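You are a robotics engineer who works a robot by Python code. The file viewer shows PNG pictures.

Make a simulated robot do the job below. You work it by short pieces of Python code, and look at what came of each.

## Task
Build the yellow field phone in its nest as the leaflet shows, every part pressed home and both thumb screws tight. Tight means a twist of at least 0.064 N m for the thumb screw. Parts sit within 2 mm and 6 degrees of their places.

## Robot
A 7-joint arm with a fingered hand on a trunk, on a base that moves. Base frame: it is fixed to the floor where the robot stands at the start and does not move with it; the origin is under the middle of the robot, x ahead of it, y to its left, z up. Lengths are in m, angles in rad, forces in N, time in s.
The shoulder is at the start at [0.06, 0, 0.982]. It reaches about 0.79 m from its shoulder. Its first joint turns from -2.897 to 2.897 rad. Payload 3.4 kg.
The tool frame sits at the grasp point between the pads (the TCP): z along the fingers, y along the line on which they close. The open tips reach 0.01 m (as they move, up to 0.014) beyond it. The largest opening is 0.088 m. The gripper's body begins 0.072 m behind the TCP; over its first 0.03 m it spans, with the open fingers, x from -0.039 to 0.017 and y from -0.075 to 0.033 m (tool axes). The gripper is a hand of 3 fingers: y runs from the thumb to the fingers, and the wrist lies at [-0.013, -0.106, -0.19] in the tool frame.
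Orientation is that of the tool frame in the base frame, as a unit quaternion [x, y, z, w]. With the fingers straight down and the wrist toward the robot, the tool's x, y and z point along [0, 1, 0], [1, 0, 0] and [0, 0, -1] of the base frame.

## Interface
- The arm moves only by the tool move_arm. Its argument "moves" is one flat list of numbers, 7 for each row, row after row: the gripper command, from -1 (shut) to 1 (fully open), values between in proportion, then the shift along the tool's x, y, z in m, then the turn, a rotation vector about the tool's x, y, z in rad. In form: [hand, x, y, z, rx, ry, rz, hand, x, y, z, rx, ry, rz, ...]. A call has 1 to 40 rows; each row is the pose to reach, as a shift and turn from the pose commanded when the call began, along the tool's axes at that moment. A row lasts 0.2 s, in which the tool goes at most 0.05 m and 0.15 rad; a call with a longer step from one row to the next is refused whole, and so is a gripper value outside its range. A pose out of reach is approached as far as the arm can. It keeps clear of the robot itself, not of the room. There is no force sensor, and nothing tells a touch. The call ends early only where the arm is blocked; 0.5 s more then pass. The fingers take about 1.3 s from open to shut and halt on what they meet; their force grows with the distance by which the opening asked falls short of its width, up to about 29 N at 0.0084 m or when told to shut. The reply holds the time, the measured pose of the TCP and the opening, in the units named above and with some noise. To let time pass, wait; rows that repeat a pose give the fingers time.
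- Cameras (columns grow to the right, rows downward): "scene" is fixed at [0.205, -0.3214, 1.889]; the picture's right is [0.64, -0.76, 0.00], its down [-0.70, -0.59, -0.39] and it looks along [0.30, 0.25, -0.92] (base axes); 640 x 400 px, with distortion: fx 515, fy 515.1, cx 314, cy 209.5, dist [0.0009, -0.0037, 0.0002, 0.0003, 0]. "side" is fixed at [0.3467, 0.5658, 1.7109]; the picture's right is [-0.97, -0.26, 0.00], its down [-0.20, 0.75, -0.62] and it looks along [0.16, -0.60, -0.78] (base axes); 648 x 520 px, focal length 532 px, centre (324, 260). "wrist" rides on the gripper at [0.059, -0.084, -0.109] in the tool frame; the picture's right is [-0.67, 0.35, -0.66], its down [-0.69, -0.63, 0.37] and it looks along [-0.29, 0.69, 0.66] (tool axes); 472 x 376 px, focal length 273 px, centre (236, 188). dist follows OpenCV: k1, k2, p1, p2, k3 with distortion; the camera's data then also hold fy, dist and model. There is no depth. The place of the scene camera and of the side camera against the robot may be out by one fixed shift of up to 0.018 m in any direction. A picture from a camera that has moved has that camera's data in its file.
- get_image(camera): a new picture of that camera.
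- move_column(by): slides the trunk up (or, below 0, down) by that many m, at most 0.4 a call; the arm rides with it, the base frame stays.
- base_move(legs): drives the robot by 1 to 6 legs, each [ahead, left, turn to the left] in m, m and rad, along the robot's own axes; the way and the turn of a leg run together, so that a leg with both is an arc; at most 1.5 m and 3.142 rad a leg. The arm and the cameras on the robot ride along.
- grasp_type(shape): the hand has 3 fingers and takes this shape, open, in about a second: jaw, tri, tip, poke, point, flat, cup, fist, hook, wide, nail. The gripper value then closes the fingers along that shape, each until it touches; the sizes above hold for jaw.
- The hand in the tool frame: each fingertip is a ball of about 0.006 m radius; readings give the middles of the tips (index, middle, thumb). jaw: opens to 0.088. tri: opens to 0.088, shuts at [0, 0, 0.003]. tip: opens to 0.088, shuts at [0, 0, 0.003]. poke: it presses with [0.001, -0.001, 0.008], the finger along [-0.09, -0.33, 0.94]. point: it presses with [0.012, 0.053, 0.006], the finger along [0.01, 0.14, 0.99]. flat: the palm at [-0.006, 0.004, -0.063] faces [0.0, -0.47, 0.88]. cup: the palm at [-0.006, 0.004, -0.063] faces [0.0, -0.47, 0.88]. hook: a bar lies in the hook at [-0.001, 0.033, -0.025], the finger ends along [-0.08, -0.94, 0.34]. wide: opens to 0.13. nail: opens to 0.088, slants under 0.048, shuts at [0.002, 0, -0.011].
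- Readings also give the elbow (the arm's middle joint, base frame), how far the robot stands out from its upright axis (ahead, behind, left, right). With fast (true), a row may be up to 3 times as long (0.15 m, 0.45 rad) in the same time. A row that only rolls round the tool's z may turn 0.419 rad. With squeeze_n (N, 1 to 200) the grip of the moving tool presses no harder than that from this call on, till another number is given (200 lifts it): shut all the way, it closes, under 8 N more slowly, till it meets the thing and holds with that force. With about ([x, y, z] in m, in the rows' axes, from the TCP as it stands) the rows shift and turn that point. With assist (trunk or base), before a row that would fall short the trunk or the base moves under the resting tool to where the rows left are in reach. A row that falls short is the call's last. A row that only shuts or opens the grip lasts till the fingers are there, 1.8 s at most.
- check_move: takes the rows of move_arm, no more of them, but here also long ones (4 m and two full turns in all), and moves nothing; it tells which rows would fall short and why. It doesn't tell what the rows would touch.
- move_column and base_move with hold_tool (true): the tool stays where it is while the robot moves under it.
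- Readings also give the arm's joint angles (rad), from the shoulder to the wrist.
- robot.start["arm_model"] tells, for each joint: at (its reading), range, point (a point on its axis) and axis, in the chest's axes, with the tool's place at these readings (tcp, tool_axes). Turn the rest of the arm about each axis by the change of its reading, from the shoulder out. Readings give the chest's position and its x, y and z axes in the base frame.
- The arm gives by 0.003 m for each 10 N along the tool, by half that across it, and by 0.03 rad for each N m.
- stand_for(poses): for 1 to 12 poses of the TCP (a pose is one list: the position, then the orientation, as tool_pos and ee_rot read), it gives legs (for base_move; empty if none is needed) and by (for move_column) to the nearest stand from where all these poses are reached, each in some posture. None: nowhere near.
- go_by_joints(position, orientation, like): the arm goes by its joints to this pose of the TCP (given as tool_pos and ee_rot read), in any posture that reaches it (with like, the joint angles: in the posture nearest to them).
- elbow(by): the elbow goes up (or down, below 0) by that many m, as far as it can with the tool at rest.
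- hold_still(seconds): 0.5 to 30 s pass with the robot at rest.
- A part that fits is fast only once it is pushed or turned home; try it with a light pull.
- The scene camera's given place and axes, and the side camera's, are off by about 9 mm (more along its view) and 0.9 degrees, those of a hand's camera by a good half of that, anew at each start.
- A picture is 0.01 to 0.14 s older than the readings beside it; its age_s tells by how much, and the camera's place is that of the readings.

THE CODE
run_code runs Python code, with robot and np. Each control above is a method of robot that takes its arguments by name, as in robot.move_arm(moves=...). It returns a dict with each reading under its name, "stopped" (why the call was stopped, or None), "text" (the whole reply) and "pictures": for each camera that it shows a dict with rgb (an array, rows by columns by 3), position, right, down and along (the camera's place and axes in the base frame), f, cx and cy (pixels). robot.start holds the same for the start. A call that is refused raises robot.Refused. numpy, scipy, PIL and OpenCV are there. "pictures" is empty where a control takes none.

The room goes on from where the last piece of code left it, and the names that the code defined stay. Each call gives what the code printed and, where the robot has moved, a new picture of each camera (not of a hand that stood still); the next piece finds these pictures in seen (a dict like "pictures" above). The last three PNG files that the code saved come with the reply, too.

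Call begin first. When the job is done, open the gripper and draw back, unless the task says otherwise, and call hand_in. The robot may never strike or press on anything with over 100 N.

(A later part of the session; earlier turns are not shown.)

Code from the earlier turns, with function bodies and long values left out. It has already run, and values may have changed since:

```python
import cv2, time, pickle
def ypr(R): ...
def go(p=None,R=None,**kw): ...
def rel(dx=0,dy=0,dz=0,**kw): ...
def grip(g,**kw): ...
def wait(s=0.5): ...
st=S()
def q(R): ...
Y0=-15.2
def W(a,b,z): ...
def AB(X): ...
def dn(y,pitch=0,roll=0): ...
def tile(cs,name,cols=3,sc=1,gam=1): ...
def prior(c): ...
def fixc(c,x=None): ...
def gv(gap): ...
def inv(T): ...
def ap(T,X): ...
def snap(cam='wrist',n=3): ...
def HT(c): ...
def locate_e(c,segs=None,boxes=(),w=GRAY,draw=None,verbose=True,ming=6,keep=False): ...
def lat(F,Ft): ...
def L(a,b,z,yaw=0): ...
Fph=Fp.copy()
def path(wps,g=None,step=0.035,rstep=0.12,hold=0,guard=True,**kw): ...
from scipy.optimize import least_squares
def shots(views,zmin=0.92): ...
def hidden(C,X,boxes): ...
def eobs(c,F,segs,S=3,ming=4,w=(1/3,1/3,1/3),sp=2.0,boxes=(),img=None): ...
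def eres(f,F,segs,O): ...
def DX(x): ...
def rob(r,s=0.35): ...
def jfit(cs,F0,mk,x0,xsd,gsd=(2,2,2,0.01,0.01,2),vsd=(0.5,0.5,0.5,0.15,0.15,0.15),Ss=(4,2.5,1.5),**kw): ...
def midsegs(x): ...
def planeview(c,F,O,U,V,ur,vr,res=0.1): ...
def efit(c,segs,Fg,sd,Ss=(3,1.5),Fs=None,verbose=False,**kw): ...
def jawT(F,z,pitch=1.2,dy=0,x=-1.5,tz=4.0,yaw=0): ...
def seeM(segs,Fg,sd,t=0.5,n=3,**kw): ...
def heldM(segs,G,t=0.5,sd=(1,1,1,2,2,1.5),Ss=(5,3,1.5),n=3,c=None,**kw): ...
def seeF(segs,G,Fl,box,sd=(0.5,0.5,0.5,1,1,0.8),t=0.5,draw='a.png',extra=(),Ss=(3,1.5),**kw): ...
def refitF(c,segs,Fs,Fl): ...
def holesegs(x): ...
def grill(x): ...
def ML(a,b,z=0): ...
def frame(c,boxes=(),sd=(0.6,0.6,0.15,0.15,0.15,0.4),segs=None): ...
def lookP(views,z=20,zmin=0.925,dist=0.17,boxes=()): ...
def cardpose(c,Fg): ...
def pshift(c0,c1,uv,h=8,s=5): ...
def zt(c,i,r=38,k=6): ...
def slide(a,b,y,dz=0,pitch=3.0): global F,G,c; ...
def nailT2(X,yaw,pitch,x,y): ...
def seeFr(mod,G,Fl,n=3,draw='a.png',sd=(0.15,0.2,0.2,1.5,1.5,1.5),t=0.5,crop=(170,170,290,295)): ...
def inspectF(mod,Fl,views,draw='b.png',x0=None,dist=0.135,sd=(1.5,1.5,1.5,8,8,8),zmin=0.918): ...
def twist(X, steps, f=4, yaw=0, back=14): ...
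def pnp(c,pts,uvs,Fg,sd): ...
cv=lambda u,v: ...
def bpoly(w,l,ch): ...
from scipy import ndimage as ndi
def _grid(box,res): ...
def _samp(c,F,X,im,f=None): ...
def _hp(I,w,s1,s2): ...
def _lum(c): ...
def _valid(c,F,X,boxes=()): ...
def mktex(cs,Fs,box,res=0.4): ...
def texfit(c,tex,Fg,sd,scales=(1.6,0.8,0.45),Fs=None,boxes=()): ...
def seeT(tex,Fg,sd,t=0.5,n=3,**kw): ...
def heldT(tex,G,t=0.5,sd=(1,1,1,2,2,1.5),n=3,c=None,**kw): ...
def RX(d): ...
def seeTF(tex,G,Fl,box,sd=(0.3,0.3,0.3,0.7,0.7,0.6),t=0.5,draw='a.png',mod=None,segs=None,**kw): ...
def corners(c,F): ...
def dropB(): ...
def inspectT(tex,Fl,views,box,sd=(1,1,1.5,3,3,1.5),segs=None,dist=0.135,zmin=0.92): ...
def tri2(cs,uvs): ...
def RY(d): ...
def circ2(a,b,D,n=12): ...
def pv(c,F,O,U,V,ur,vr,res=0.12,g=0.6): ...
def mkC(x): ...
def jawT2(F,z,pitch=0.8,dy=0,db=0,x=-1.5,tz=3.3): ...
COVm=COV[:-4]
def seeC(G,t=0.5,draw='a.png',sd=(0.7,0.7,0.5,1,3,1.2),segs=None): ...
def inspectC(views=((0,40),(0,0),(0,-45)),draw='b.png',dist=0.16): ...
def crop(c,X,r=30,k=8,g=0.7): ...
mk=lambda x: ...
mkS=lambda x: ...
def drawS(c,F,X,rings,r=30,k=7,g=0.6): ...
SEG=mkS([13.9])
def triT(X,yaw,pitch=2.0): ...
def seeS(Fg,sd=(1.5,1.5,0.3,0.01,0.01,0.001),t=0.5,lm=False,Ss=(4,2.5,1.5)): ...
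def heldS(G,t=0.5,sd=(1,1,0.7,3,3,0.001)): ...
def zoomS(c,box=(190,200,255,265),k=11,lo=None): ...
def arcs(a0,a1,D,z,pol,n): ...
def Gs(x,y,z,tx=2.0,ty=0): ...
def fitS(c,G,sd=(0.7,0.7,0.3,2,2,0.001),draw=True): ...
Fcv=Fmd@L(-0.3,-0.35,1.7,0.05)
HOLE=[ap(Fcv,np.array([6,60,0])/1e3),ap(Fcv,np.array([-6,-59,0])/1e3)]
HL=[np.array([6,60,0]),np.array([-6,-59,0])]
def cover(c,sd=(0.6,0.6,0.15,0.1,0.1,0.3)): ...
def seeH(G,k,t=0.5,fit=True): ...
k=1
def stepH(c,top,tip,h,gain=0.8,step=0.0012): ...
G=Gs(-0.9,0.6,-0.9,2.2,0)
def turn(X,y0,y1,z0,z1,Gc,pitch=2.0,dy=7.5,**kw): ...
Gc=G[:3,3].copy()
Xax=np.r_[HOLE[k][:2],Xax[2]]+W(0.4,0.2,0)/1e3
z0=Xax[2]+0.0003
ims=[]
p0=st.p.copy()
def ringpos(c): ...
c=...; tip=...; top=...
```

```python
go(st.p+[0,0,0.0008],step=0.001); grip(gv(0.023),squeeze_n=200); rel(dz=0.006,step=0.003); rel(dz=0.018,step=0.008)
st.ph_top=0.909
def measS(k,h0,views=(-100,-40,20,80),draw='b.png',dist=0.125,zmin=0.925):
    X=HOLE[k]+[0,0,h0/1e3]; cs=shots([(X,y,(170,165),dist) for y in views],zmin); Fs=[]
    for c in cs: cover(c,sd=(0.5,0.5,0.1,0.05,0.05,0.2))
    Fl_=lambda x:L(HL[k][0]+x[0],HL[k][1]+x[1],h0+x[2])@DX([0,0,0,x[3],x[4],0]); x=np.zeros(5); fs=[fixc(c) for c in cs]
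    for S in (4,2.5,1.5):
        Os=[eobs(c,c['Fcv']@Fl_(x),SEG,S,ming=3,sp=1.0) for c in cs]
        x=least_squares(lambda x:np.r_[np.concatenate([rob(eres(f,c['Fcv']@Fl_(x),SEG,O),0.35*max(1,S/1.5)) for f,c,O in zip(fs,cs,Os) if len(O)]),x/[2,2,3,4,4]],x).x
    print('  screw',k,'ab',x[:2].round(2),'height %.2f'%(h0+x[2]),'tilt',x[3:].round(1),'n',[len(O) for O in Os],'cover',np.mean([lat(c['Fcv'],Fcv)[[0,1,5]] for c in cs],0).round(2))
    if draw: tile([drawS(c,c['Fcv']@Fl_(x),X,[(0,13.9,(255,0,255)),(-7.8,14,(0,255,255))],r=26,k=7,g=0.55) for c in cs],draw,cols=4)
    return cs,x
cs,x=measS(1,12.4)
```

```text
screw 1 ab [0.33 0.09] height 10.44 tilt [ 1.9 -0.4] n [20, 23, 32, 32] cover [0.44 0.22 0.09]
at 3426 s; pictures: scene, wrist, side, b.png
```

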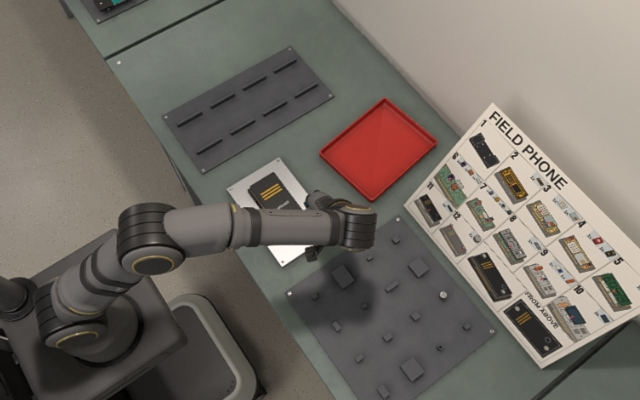

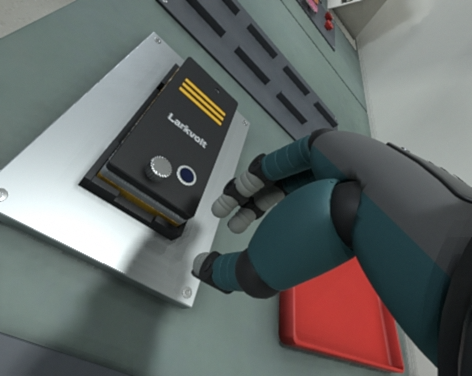

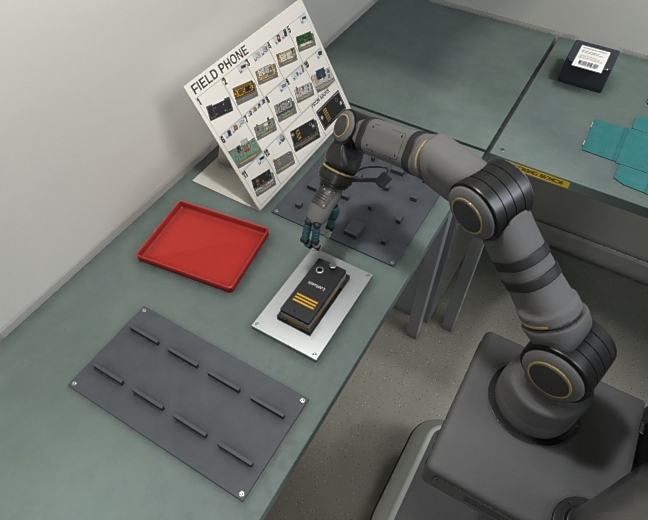

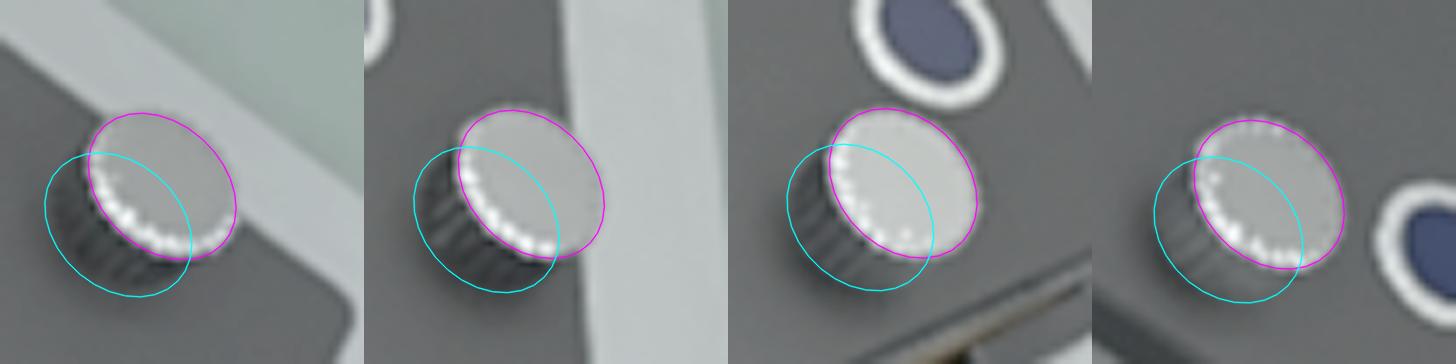

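```python
Fcv=Fcv@L(0.3,0.15,0,0.06); HOLE=[ap(Fcv,h/1e3) for h in HL]
Gc=np.array([-0.3,0.6,0])/1e3
YS=[120,80,40,0,-40,-80,-120]
def axpose(k,y,h,pitch=2.0,B=None):
    R=dn(y,pitch); b=np.zeros(3) if B is None else np.array([np.interp(-y,[-v for v in YS],B[:,i]) for i in range(3)])
    return HOLE[k]+[0,0,h/1e3]-R@Gc-b,R
def sweep(k,y0,y1,h0,h1,B=None,pitch=2.0,dy=7.5,**kw):
    n=int(np.ceil(abs(y1-y0)/dy)); return path([axpose(k,y0+(y1-y0)*i/n,h0+(h1-h0)*i/n,pitch,B) for i in range(1,n+1)],rstep=0.145,guard=False,**kw)
def dry(k,h=15):
    p,R=axpose(k,YS[0],32); go(np.r_[st.p[:2],p[2]]); path([(p,R)]); go(axpose(k,YS[0],h)[0],step=0.005); B=[]
    for i,y in enumerate(YS):
        if i: sweep(k,YS[i-1],y,h,h)
        wait(0.5); c=snap(n=2); locate_e(c,boxes=[(Fph,62,140,0,st.ph_h)],verbose=False); B.append(c['P']-c['cp'])
        print(y,(AB(B[-1])*1e3).round(2),'vs read',(AB(c['P']-prior(c)[0])*1e3).round(1),st.last['joint angles'])
    return np.array(B)
B1=dry(1)
```

```text
120 [-0.27 -0.16  0.11] vs read [ 1.  -0.6 -0.3] [0.216, 0.756, -0.106, 1.208, 0.511, 1.71, -2.47]
80 [-0.5  -0.13  1.08] vs read [ 0.2 -0.5  1.3] [0.25, 0.511, -0.164, 1.604, 0.77, 1.311, -2.105]
40 [-1.34 -0.01  0.68] vs read [-0.8 -1.2  0.2] [0.183, 0.251, -0.204, 1.986, 0.967, 0.803, -1.728]
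0 [-1.43  0.8   0.19] vs read [-0.1 -1.1 -0.1] [-0.045, 0.07, -0.248, 2.217, 0.653, 0.229, -0.784]
-40 [-1.49  0.34  0.33] vs read [-0.4 -0.4  0.1] [-0.792, 0.155, -0.782, 2.161, -0.792, 0.473, 1.391]
-80 [-0.82  1.41 -0.05] vs read [0.1 0.5 0.3] [-0.798, 0.436, -0.75, 1.862, -0.482, 0.958, 1.785]
-120 [-0.36  1.09 -0.03] vs read [ 0.9 -0.2 -0.6] [-0.634, 0.728, -0.74, 1.457, -0.133, 1.449, 2.086]
at 3444 s; pictures: scene, wrist, side
```

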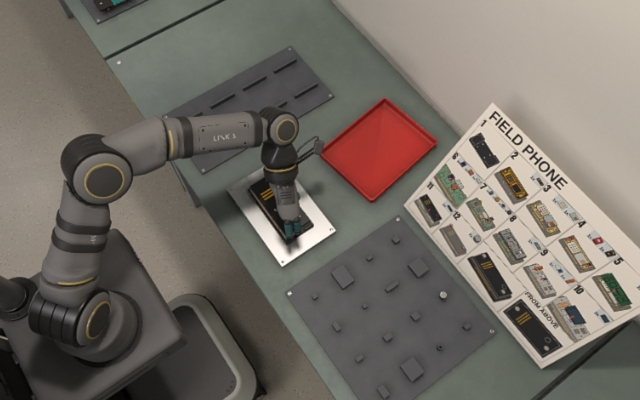

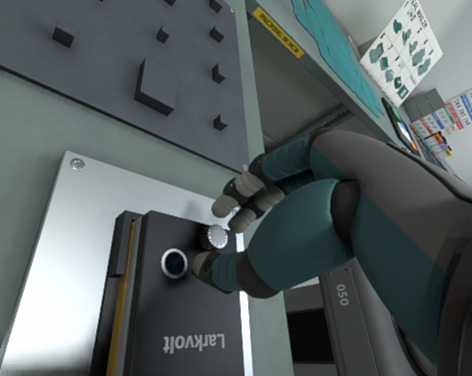

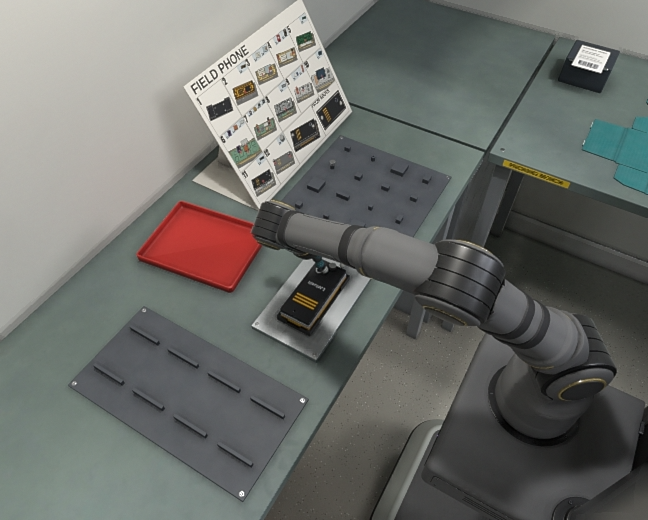

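```python
B1[:,2]=[0.0002,0.0005,0.0004,0.0002,0.0002,0,0]
def height1(c,k,h0,sd=(0.15,0.15,2)):
    cover(c); F0_=c['Fcv']@L(HL[k][0],HL[k][1],h0); F=efit(c,SEG,F0_,tuple(sd)+(0.001,0.001,0.001),Ss=(3,1.5),ming=3,sp=1.0); x=lat(F,F0_); c['Fs']=F
    return h0+x[2],x[:2],st.fq
def stroke(k,B,h0,y0=120,y1=10,hg=12.6,he=11.8,sq=8,op=0.023,look=True):
    global ims
    yc=ypr(st.R)[0]-Y0; p=st.p.copy()
    if np.linalg.norm((p-HOLE[k])[:2])>0.006:
        q_,R=axpose(k,y0,30,B=B); go(np.r_[p[:2],max(p[2],q_[2])]); path([(q_,R)])
    else:
        go(np.r_[p[:2],max(p[2],HOLE[k][2]+0.021)],step=0.005); sweep(k,yc,y0,21,21,B,dy=8)
    go(*axpose(k,y0,hg+2,B=B),step=0.004); go(*axpose(k,y0,hg,B=B),step=0.0015)
    grip(-1,squeeze_n=sq); go(*axpose(k,y0,he,B=B),step=0.001); wait(0.5); ca=snap(n=2); locate_e(ca,boxes=[(Fph,62,140,0,st.ph_h)],verbose=False)
    sweep(k,y0,y1,he,he-0.2,B); wait(0.5); cb=snap(n=2); locate_e(cb,boxes=[(Fph,62,140,0,st.ph_h)],verbose=False)
    for c in (ca,cb): print('   hand',(AB(c['P']+c['Rt']@Gc-HOLE[k])*1e3).round(2),(c['tips']*1e3).round(1).tolist())
    grip(gv(op),squeeze_n=200); go(st.p+[0,0,0.008],step=0.004); wait(0.5); c=snap(n=3); h,xy,q=height1(c,k,h0)
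    print('  t',st.last['time_s'],'height %.2f'%h,xy.round(2),np.round(q,2),'cover',lat(c['Fcv'],Fcv)[[0,1,5]].round(2))
    ims+=[zoomS(ca,k=5),zoomS(cb,k=5),drawS(c,c['Fs'],c['Fs'][:3,3],[(0,13.9,(255,0,255))],r=32,k=5,g=0.55)]
    return h
ims=[]; h=10.4
for i in range(2): h=stroke(1,B1,h)
tile(ims,'a.png',cols=3)
```

```text
hand [-0.09 -0.39 12.02] [[7.4, 9.2, 4.1], [-7.1, 9.3, 2.7], [0.2, -9.9, 2.2]]
   hand [-0.01 -0.78 12.06] [[8.1, 7.7, 3.0], [-7.5, 7.5, 4.5], [0.2, -9.9, 2.2]]
  t 3462.9 height 10.73 [0.01 0.04] [19.    0.07] cover [0.22 0.23 0.14]
   hand [ 0.11 -0.24 12.58] [[7.9, 6.8, 4.4], [-7.9, 8.2, 3.0], [-0.3, -10.8, 1.9]]
   hand [ 0.53 -0.58 11.57] [[6.8, 8.0, 3.5], [-7.2, 7.1, 2.6], [-0.3, -10.8, 1.9]]
  t 3477.8 height 10.53 [-0.01 -0.02] [19.    0.08] cover [ 0.33 -0.27  0.09]
at 3478 s; pictures: scene, wrist, side, a.png
```

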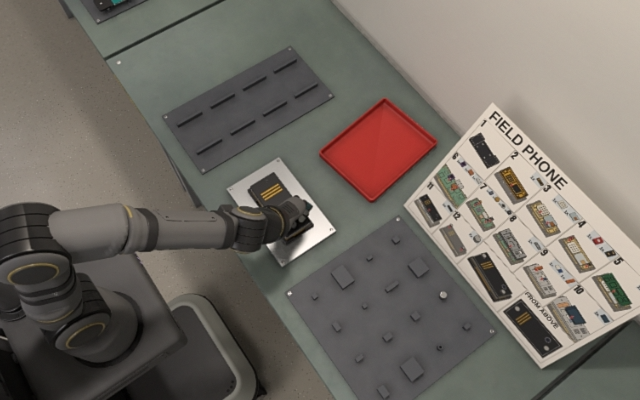

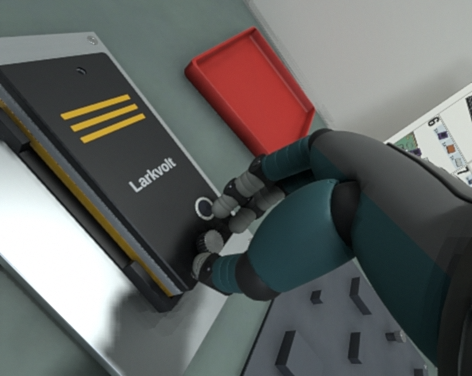

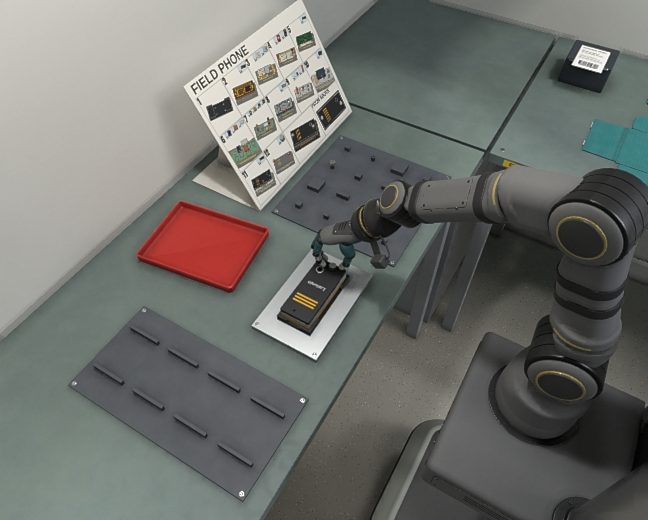

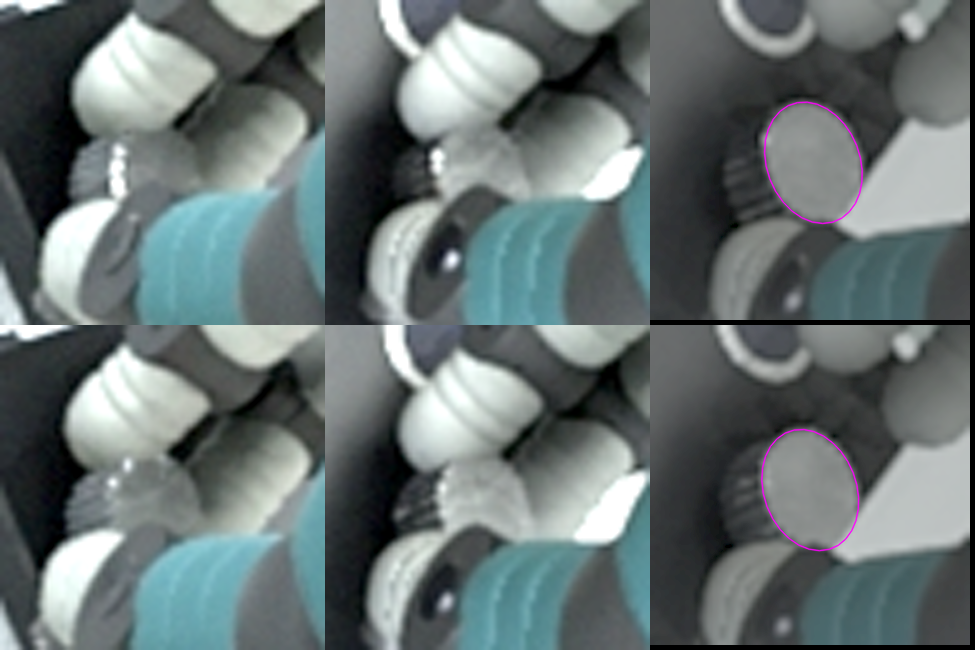

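```python
ims=[]
for i in range(4): h=stroke(1,B1,h,hg=12.3,he=11.5)
tile(ims,'a.png',cols=6)
```

```text
hand [-0.17  0.48 11.43] [[7.8, 7.4, 3.8], [-8.4, 6.4, 3.1], [-0.9, -12.3, 1.9]]
   hand [ 0.07 -0.43 11.69] [[7.7, 6.5, 2.9], [-8.4, 6.9, 4.0], [-0.9, -12.3, 1.9]]
  t 3493.1 height 10.26 [0.01 0.07] [19.    0.13] cover [-0.02  0.15 -0.24]
   hand [ 0.17  0.11 11.45] [[8.3, 8.2, 3.3], [-7.9, 8.4, 3.1], [0.0, -9.7, 2.5]]
   hand [ 0.94 -2.15 11.86] [[7.2, 8.8, 2.9], [-8.1, 5.9, 2.1], [-5.7, -7.8, 0.4]]
  t 3507.8 height 10.19 [-0.01  0.01] [21.    0.07] cover [ 0.16  0.64 -0.02]
   hand [ 0.01 -0.69 12.86] [[6.6, 6.8, 4.2], [-7.6, 9.3, 3.4], [0.3, -11.0, 3.6]]
   hand [ 0.4  -0.03 11.81] [[7.3, 6.0, 3.8], [-7.6, 9.3, 3.4], [-0.3, -11.3, 1.9]]
  t 3523.3 height 10.01 [0.02 0.05] [17.    0.04] cover [ 0.35 -0.2   0.05]
   hand [ 0.06  0.48 12.21] [[8.7, 7.8, 2.7], [-6.6, 6.3, 3.5], [-0.2, -11.7, 2.6]]
   hand [ 0.63 -0.57 12.04] [[6.4, 7.8, 2.5], [-7.9, 5.3, 3.1], [-0.2, -11.7, 2.6]]
  t 3538.5 height 9.87 [0.   0.02] [19.    0.06] cover [-0.38  0.59 -0.02]
at 3538 s; pictures: scene, wrist, side, a.png
```

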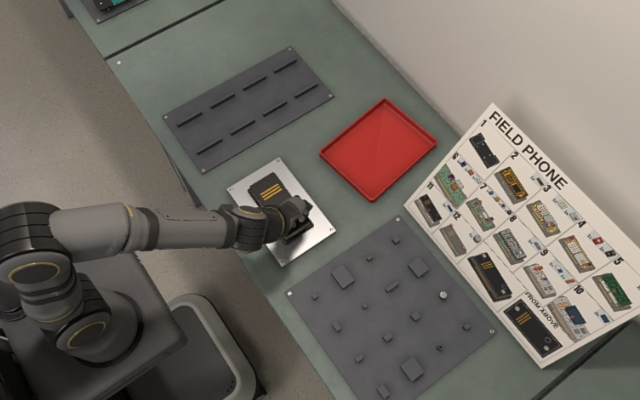

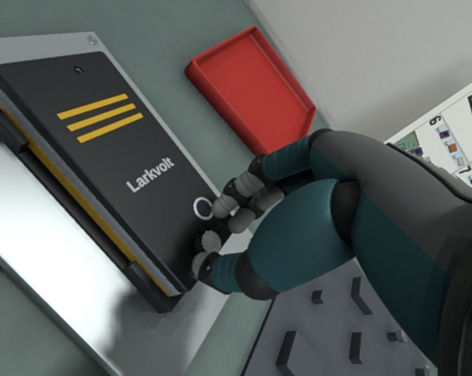

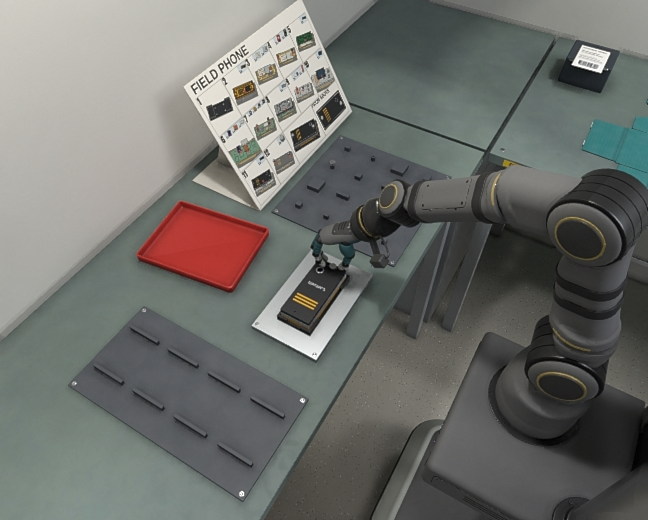

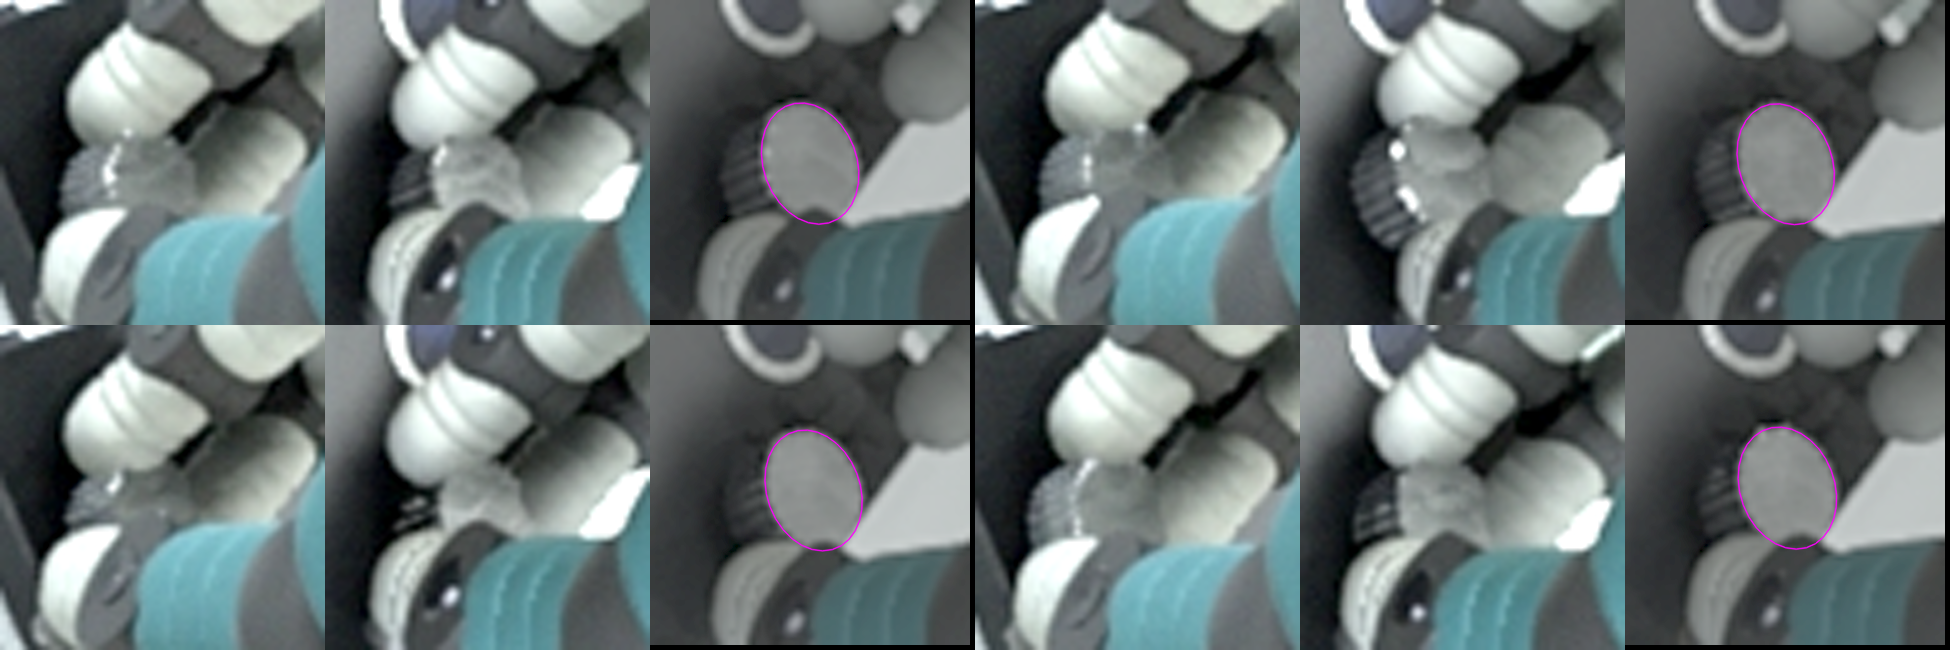

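```python
def feel(k,y,hs,pitch,B,op=0.016):
    yc=ypr(st.R)[0]-Y0; go(np.r_[st.p[:2],max(st.p[2],HOLE[k][2]+0.021)],step=0.005); sweep(k,yc,y,21,21,B,pitch=pitch,dy=8); grip(gv(0.024),squeeze_n=200); grip(gv(op),squeeze_n=200)
    go(*axpose(k,y,hs[0]+1.5,pitch,B),step=0.004)
    for h_ in hs:
        go(*axpose(k,y,h_,pitch,B),step=0.001); wait(0.5); c=snap(n=2); locate_e(c,boxes=[(Fph,62,140,0,st.ph_h)],verbose=False); a=AB(c['P']+c['Rt']@Gc-HOLE[k])*1e3
        print('  ',y,h_,'hand',a.round(2),'tips h',((ap(HT(c),c['tips'])[:,2]-HOLE[k][2])*1e3).round(1),(c['tips']*1e3).round(1).tolist())
        if a[2]-h_>1.7: break
    ims.append(zoomS(c,k=6)); go(st.p+[0,0,0.012],step=0.004)
ims=[]
feel(1,90,(12,11,10,9,8,7),1.0,B1)
feel(1,20,(12,11,10,9,8,7),-3.0,B1)
tile(ims,'a.png',cols=3)
```

```text
90 12 hand [ 0.41  0.52 12.57] tips h [ 9.5  9.2 10.5] [[8.0, 13.8, 3.3], [-8.4, 14.0, 3.5], [-0.1, -15.7, 1.8]]
   90 11 hand [ 0.32  0.82 12.3 ] tips h [ 9.2  9.  10.3] [[8.0, 13.8, 3.3], [-8.4, 14.0, 3.5], [-0.1, -15.7, 1.8]]
   90 10 hand [ 0.26  0.56 10.79] tips h [7.7 7.4 8.8] [[8.0, 13.8, 3.3], [-8.4, 14.0, 3.5], [-0.1, -15.7, 1.8]]
   90 9 hand [ 0.21  1.12 10.76] tips h [7.7 7.6 8.7] [[8.0, 13.8, 3.3], [-6.9, 13.2, 3.4], [-0.1, -15.7, 1.8]]
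   20 12 hand [ 0.61  0.82 12.2 ] tips h [ 8.6  7.9 10.7] [[8.7, 13.2, 3.0], [-6.8, 14.4, 3.6], [0.0, -15.8, 2.3]]
   20 11 hand [ 1.1   0.66 12.03] tips h [ 8.4  7.7 10.6] [[8.7, 13.2, 3.0], [-6.8, 14.4, 3.6], [0.0, -15.8, 2.3]]
   20 10 hand [ 0.57  0.63 11.48] tips h [ 8.   7.2 10. ] [[6.9, 13.4, 2.8], [-6.8, 14.4, 3.6], [0.0, -15.8, 2.3]]
   20 9 hand [ 0.97  0.04 11.53] tips h [ 7.   7.3 10. ] [[7.3, 13.4, 3.9], [-6.8, 14.4, 3.6], [0.0, -15.8, 2.3]]
at 3561 s; pictures: scene, wrist, side, a.png
```

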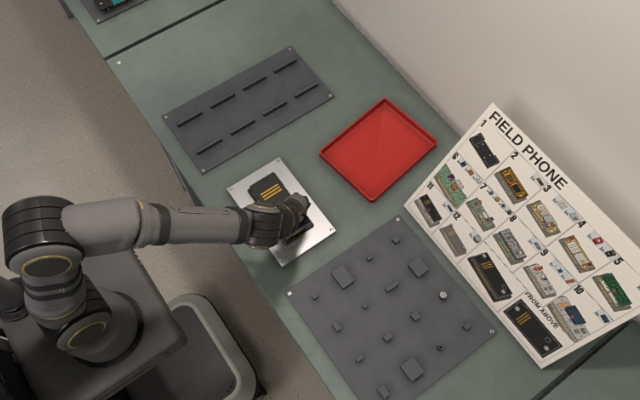

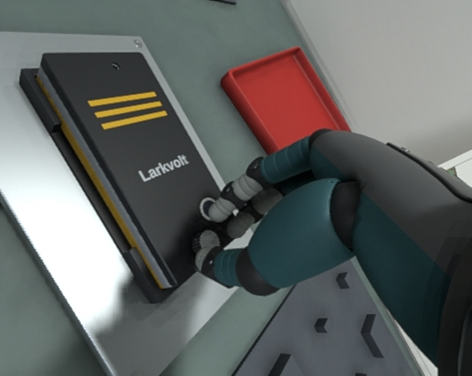

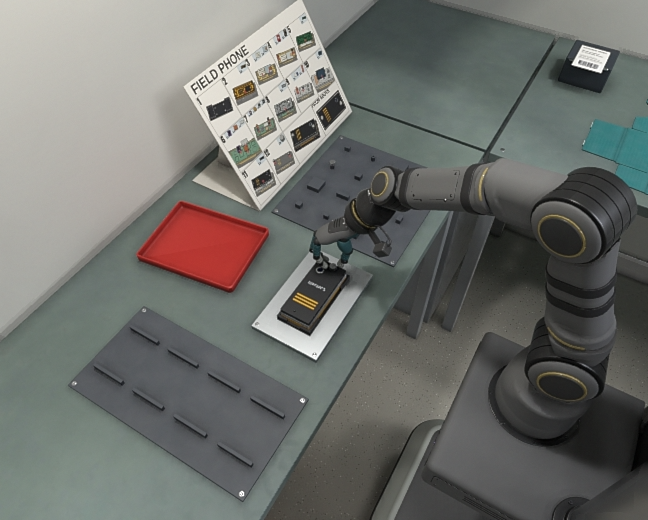

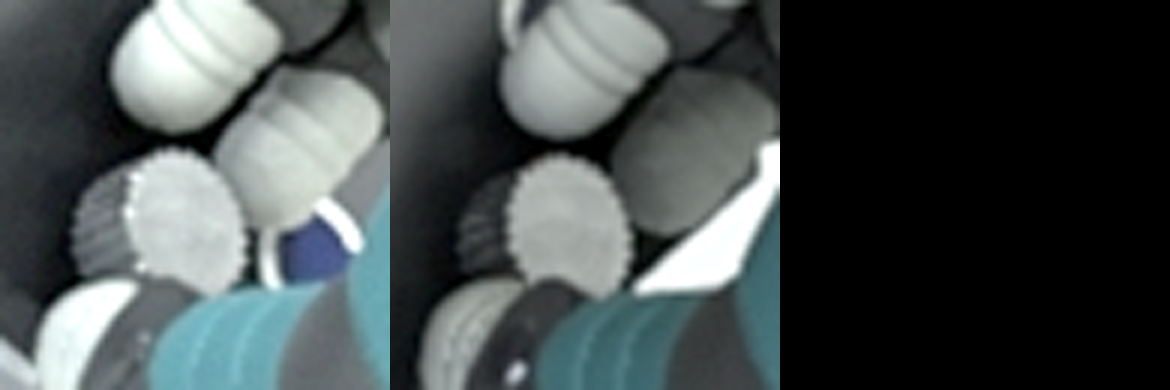

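```python
def stroke(k,B,h0,y0=120,y1=10,hg=11.8,he=11.4,sq=8,op=0.023,pitch=0.3,dh=0.0,vb=True):
    global ims
    yc=ypr(st.R)[0]-Y0; p=st.p.copy()
    if np.linalg.norm((p-HOLE[k])[:2])>0.006:
        q_,R=axpose(k,y0,30,pitch,B); go(np.r_[p[:2],max(p[2],q_[2])]); path([(q_,R)])
    else:
        go(np.r_[p[:2],max(p[2],HOLE[k][2]+0.021)],step=0.005)
        if abs(yc-y0)>1: sweep(k,yc,y0,21,21,B,pitch=pitch,dy=8)
    if st.g<gv(op)-0.02: grip(gv(op),squeeze_n=200)
    go(*axpose(k,y0,hg+2,pitch,B),step=0.004); go(*axpose(k,y0,hg,pitch,B),step=0.0015)
    grip(-1,squeeze_n=sq); go(*axpose(k,y0,he,pitch,B),step=0.001); wait(0.5); ca=snap(n=2); locate_e(ca,boxes=[(Fph,62,140,0,st.ph_h)],verbose=False)
    sweep(k,y0,y1,he,he-dh,B,pitch=pitch); wait(0.5); cb=snap(n=2); locate_e(cb,boxes=[(Fph,62,140,0,st.ph_h)],verbose=False)
    if vb:
        for c in (ca,cb): print('   hand',(AB(c['P']+c['Rt']@Gc-HOLE[k])*1e3).round(1),(c['tips']*1e3).round(1).tolist())
    grip(gv(op),squeeze_n=200); go(st.p+[0,0,0.008],step=0.004); wait(0.5); c=snap(n=3); h,xy,q=height1(c,k,h0)
    print('  t',st.last['time_s'],'height %.2f'%h,xy.round(2),np.round(q,2),'cover',lat(c['Fcv'],Fcv)[[0,1,5]].round(2))
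    ims+=[zoomS(ca,k=5),zoomS(cb,k=5),drawS(c,c['Fs'],c['Fs'][:3,3],[(0,13.9,(255,0,255))],r=32,k=5,g=0.55)]
    return h
ims=[]
for i in range(6): h=stroke(1,B1,h)
tile(ims,'a.png',cols=6)
```

```text
hand [ 0.3  0.6 11.8] [[8.5, 6.5, 3.6], [-6.8, 7.9, 3.1], [0.2, -11.0, 2.5]]
   hand [ 0.8 -0.2 11.9] [[8.5, 6.5, 3.6], [-8.0, 8.5, 2.9], [-0.9, -10.5, 1.6]]
  t 3575.4 height 9.54 [-0.  0.] [17.    0.05] cover [0.17 0.46 0.21]
   hand [ 0.4  0.7 11.8] [[6.9, 8.9, 3.0], [-8.0, 6.6, 2.6], [0.3, -12.0, 1.9]]
   hand [ 0.2 -0.6 12.3] [[7.1, 7.9, 2.8], [-8.0, 6.6, 2.6], [0.4, -11.4, 1.9]]
  t 3590.6 height 9.29 [-0.01 -0.02] [19.    0.08] cover [-0.09  0.48  0.02]
   hand [-0.1  1.1 11.6] [[6.8, 8.6, 3.0], [-8.1, 7.0, 3.3], [0.4, -11.9, 1.3]]
   hand [ 0.9  0.1 12.8] [[6.8, 8.4, 3.3], [-8.6, 7.5, 4.5], [-1.2, -10.7, 1.4]]
  t 3605.0 height 9.05 [0.04 0.11] [19.    0.15] cover [0.18 0.53 0.03]
   hand [ 0.4  1.2 13. ] [[8.0, 8.1, 4.4], [-6.7, 7.1, 3.2], [0.1, -12.3, 2.1]]
   hand [ 0.3 -0.5 12.4] [[6.3, 6.8, 3.7], [-8.3, 6.6, 2.6], [0.1, -10.4, 1.2]]
  t 3619.6 height 8.88 [0.   0.02] [18.   0.1] cover [ 0.04  0.48 -0.17]
   hand [ 0.5  1.  12.7] [[6.6, 7.1, 4.5], [-6.8, 7.0, 3.4], [-0.3, -10.6, 3.7]]
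   hand [ 0.6 -0.7 12.7] [[8.2, 7.9, 2.6], [-6.6, 6.4, 3.5], [-0.3, -10.6, 3.7]]
  t 3634.1 height 8.66 [-0.02 -0.03] [19.    0.09] cover [ 0.16  0.46 -0.  ]
   hand [-0.6  0.9 11.6] [[8.9, 7.8, 3.3], [-8.0, 7.6, 3.3], [-0.2, -10.3, 3.4]]
   hand [ 0.3  0.4 12.6] [[7.6, 7.2, 3.2], [-7.2, 8.0, 4.6], [-1.1, -10.6, 3.3]]
  t 3648.7 height 8.37 [0.   0.02] [18.    0.07] cover [0.14 0.32 0.02]
at 3649 s; pictures: scene, wrist, side, a.png
```

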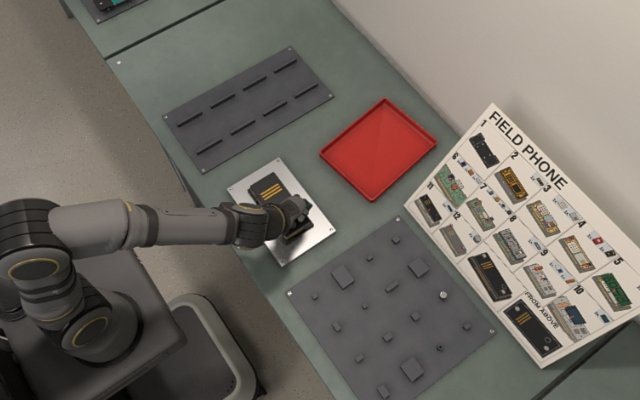

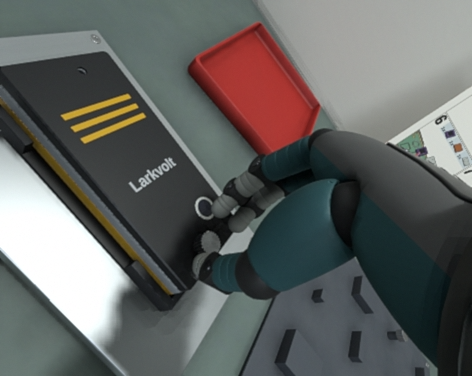

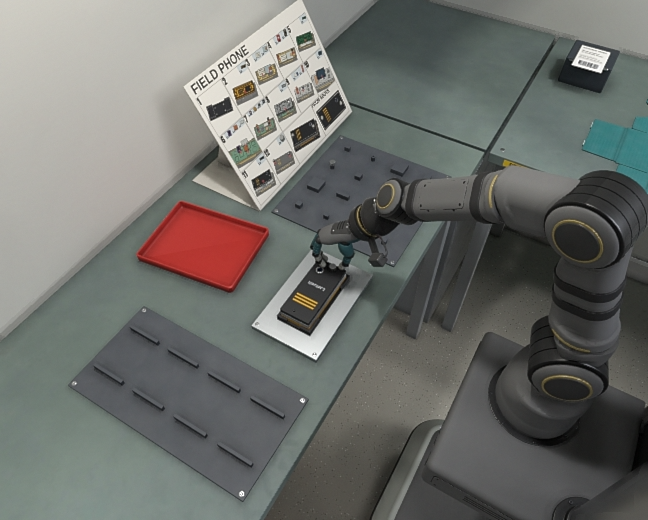

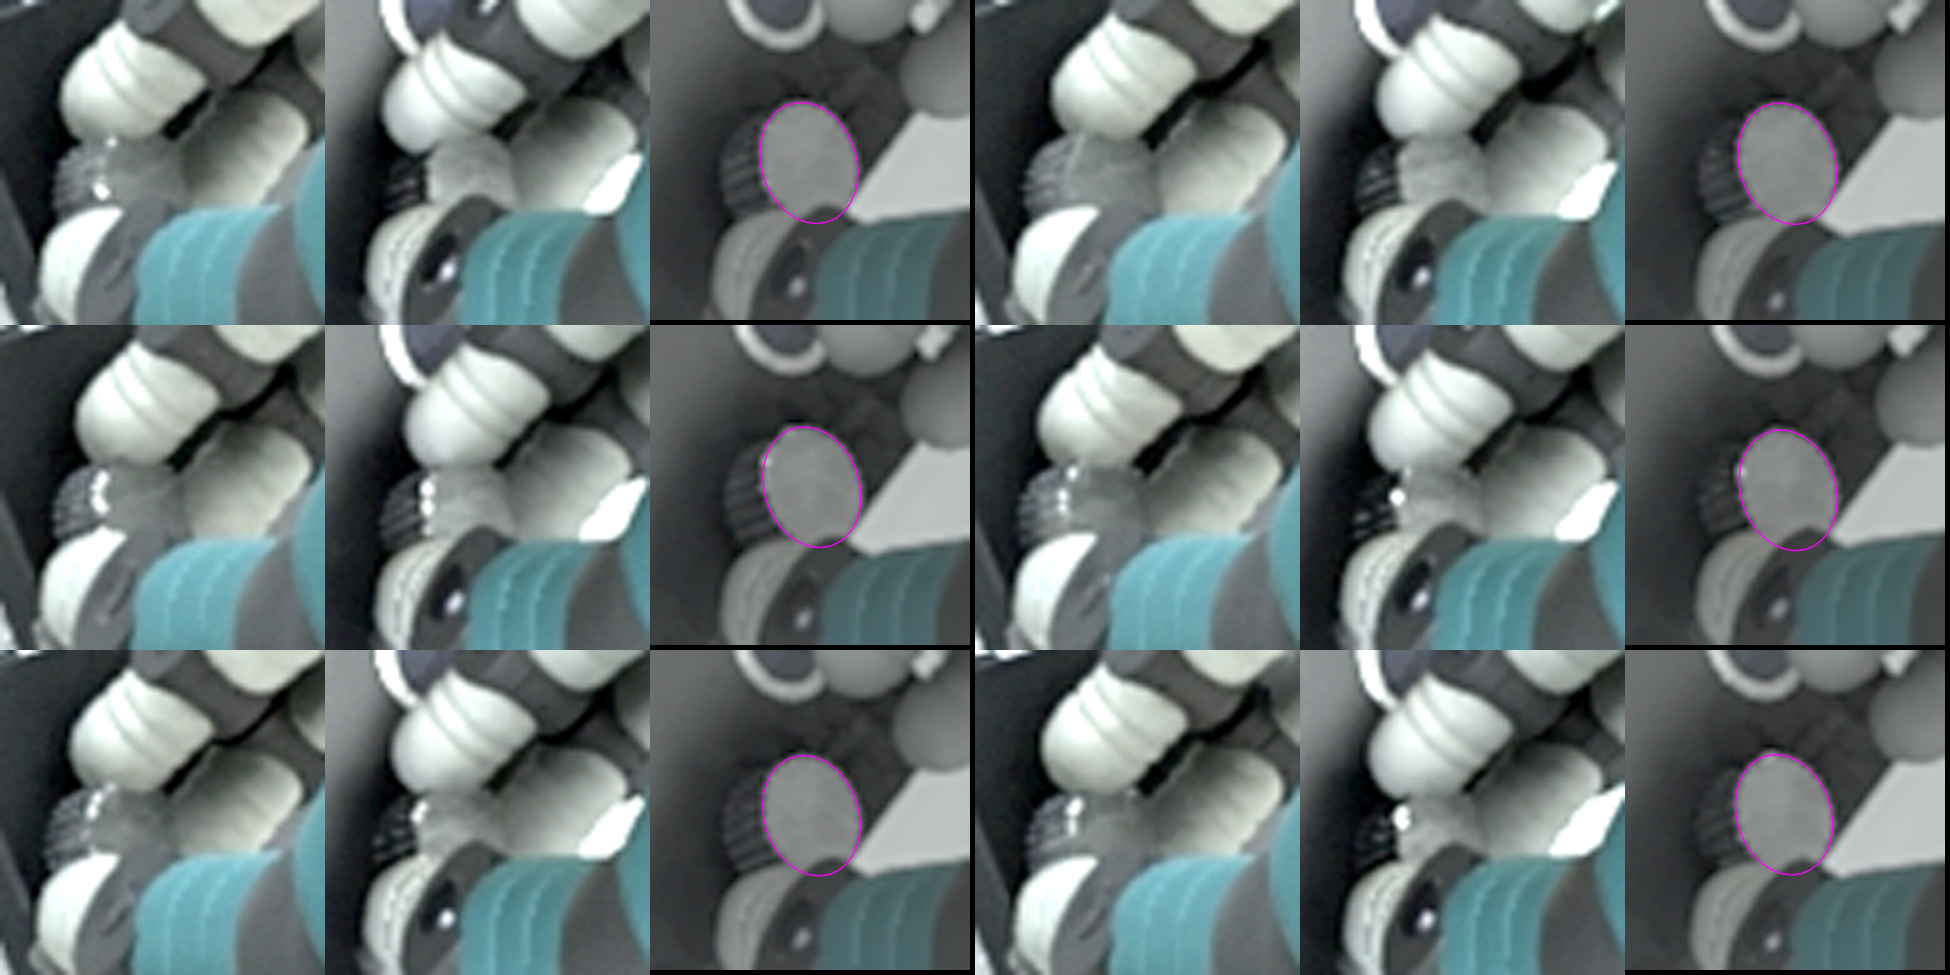

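```python
ims=[]
for i in range(3): h=stroke(1,B1,h,hg=11.4,he=10.7)
tile(ims,'a.png',cols=3)
```

```text
hand [-0.1  1.4 11.8] [[8.0, 6.1, 3.9], [-7.5, 8.1, 3.2], [0.1, -12.4, 2.8]]
   hand [ 0.4  0.5 12.4] [[7.1, 6.1, 4.1], [-7.5, 8.1, 3.2], [-1.1, -11.4, 3.6]]
  t 3663.4 height 8.30 [-0.01 -0.03] [19.    0.07] cover [-0.    0.36 -0.15]
   hand [ 0.4  1.6 12.5] [[8.1, 8.3, 3.8], [-6.9, 8.2, 2.7], [0.5, -12.0, 3.2]]
   hand [ 0.8  2.  13.1] [[7.1, 5.1, 2.4], [-7.8, 8.7, 3.1], [6.0, -6.6, 2.2]]
  t 3678.0 height 8.22 [0.02 0.06] [16.    0.09] cover [ 0.39 -0.03  0.03]
   hand [ 0.3  2.4 12.1] [[7.8, 6.6, 4.0], [-7.3, 4.7, 3.3], [-0.2, -12.9, 2.7]]
   hand [ 1.3 -2.7 13.3] [[7.3, 7.2, 3.5], [-6.4, 1.3, 2.2], [-5.1, -8.7, 1.3]]
  t 3693.0 height 8.14 [0.01 0.02] [19.    0.08] cover [-0.32  0.55  0.02]
at 3693 s; pictures: scene, wrist, side, a.png
```

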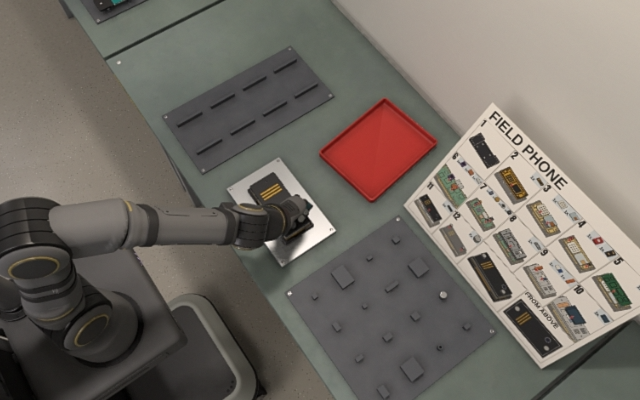

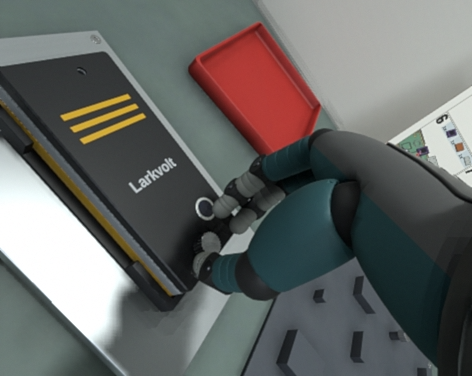

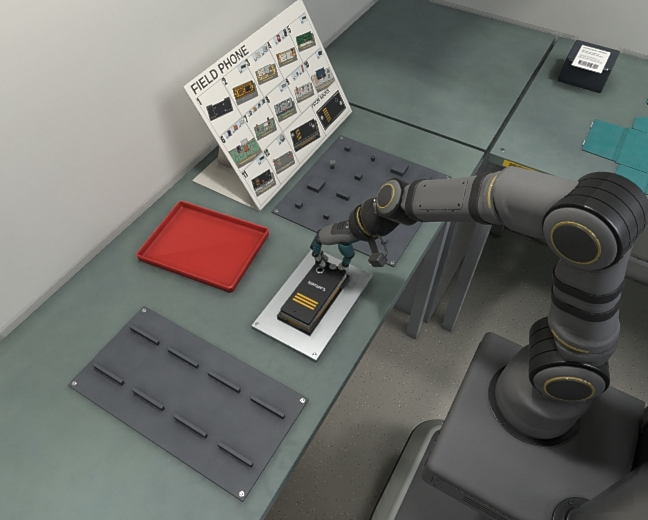

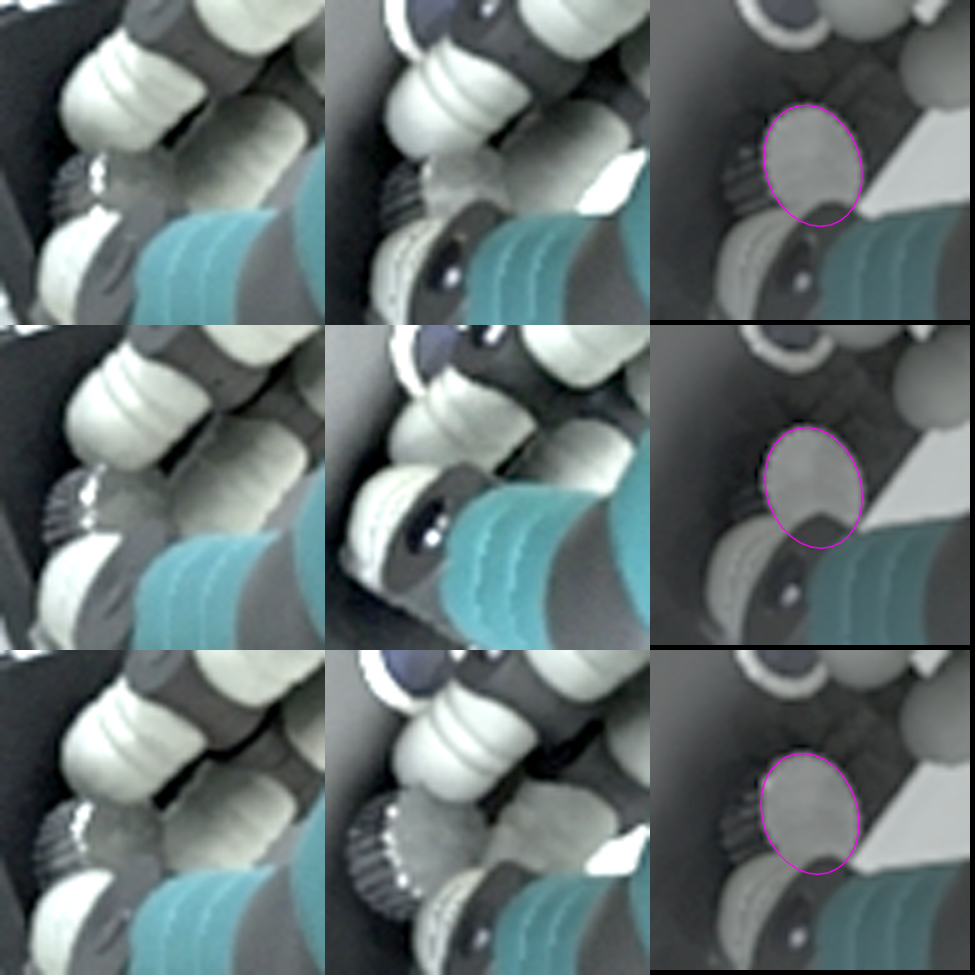

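```python
go(st.p+[0,0,0.008],step=0.008)
cs,x=measS(1,7.8,views=(-60,0,60,110),dist=0.11,zmin=0.916)
def unwrap(c,k,h,half=70,da=1.0):
    F=efit(c,SEG,c['Fcv']@L(HL[k][0],HL[k][1],h),(0.4,0.4,0.1,0.001,0.001,0.001),Ss=(2,1.5),ming=3,sp=1.0)
    C=ap(inv(F),np.array(fixc(c)['position'])); a0=np.degrees(np.arctan2(C[1],C[0])); A=np.round(a0)+np.arange(-half,half+0.1,da); zz=np.arange(-1.2,-7.0,-0.25)
    X=np.stack([6.9*np.cos(np.radians(A))[None].repeat(len(zz),0),6.9*np.sin(np.radians(A))[None].repeat(len(zz),0),zz[:,None].repeat(len(A),1)],-1)
    I=_samp(c,F,X,_lum(c))[0]; Xt=_grid((-7,7,-7,7),0.1); T=_samp(c,F,Xt,_lum(c))[0]
    return A,I,T
ims=[]; im2=[]
for c in cs:
    A,I,T=unwrap(c,1,7.8+x[2]); s=I.mean(0); s=s-ndi.gaussian_filter1d(s,8); w=np.hanning(len(A))
    Z={N:np.sum(s*w*np.exp(-1j*N*np.radians(A))) for N in range(16,45)}; N=max(Z,key=lambda n:abs(Z[n])); print(A[len(A)//2],N,{n:(round(abs(Z[n]),2),int(np.degrees(np.angle(Z[n])))) for n in (24,28,30,32,36)})
    n8=lambda I,g:cv2.cvtColor(np.clip(128+g*I,0,255).astype(np.uint8),cv2.COLOR_GRAY2RGB)
    ims.append(cv2.resize(n8(I-ndi.gaussian_filter(I,6),900),None,fx=2.8,fy=5)); im2.append(cv2.resize(n8(T-np.median(T),1500),(395,395)))
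tile(ims+im2,'c.png',cols=4)
```

```text
skip -60 guard: fast sideways row too low at [452.8  76.5 918.7]
skip 0 guard: fast sideways row too low at [466.8  56.1 918.5]
skip 60 guard: fast sideways row too low at [488.3  65.2 919. ]
  screw 1 ab [ 0.07 -1.15] height 8.95 tilt [2.  1.3] n [32] cover [-0.72  0.22 -0.12]
-74.0 23 {24: (np.float64(1.09), 60), 28: (np.float64(0.6), 20), 30: (np.float64(0.37), -174), 32: (np.float64(0.16), -17), 36: (np.float64(0.03), -115)}
at 3698 s; pictures: scene, wrist, side, b.png, c.png
```

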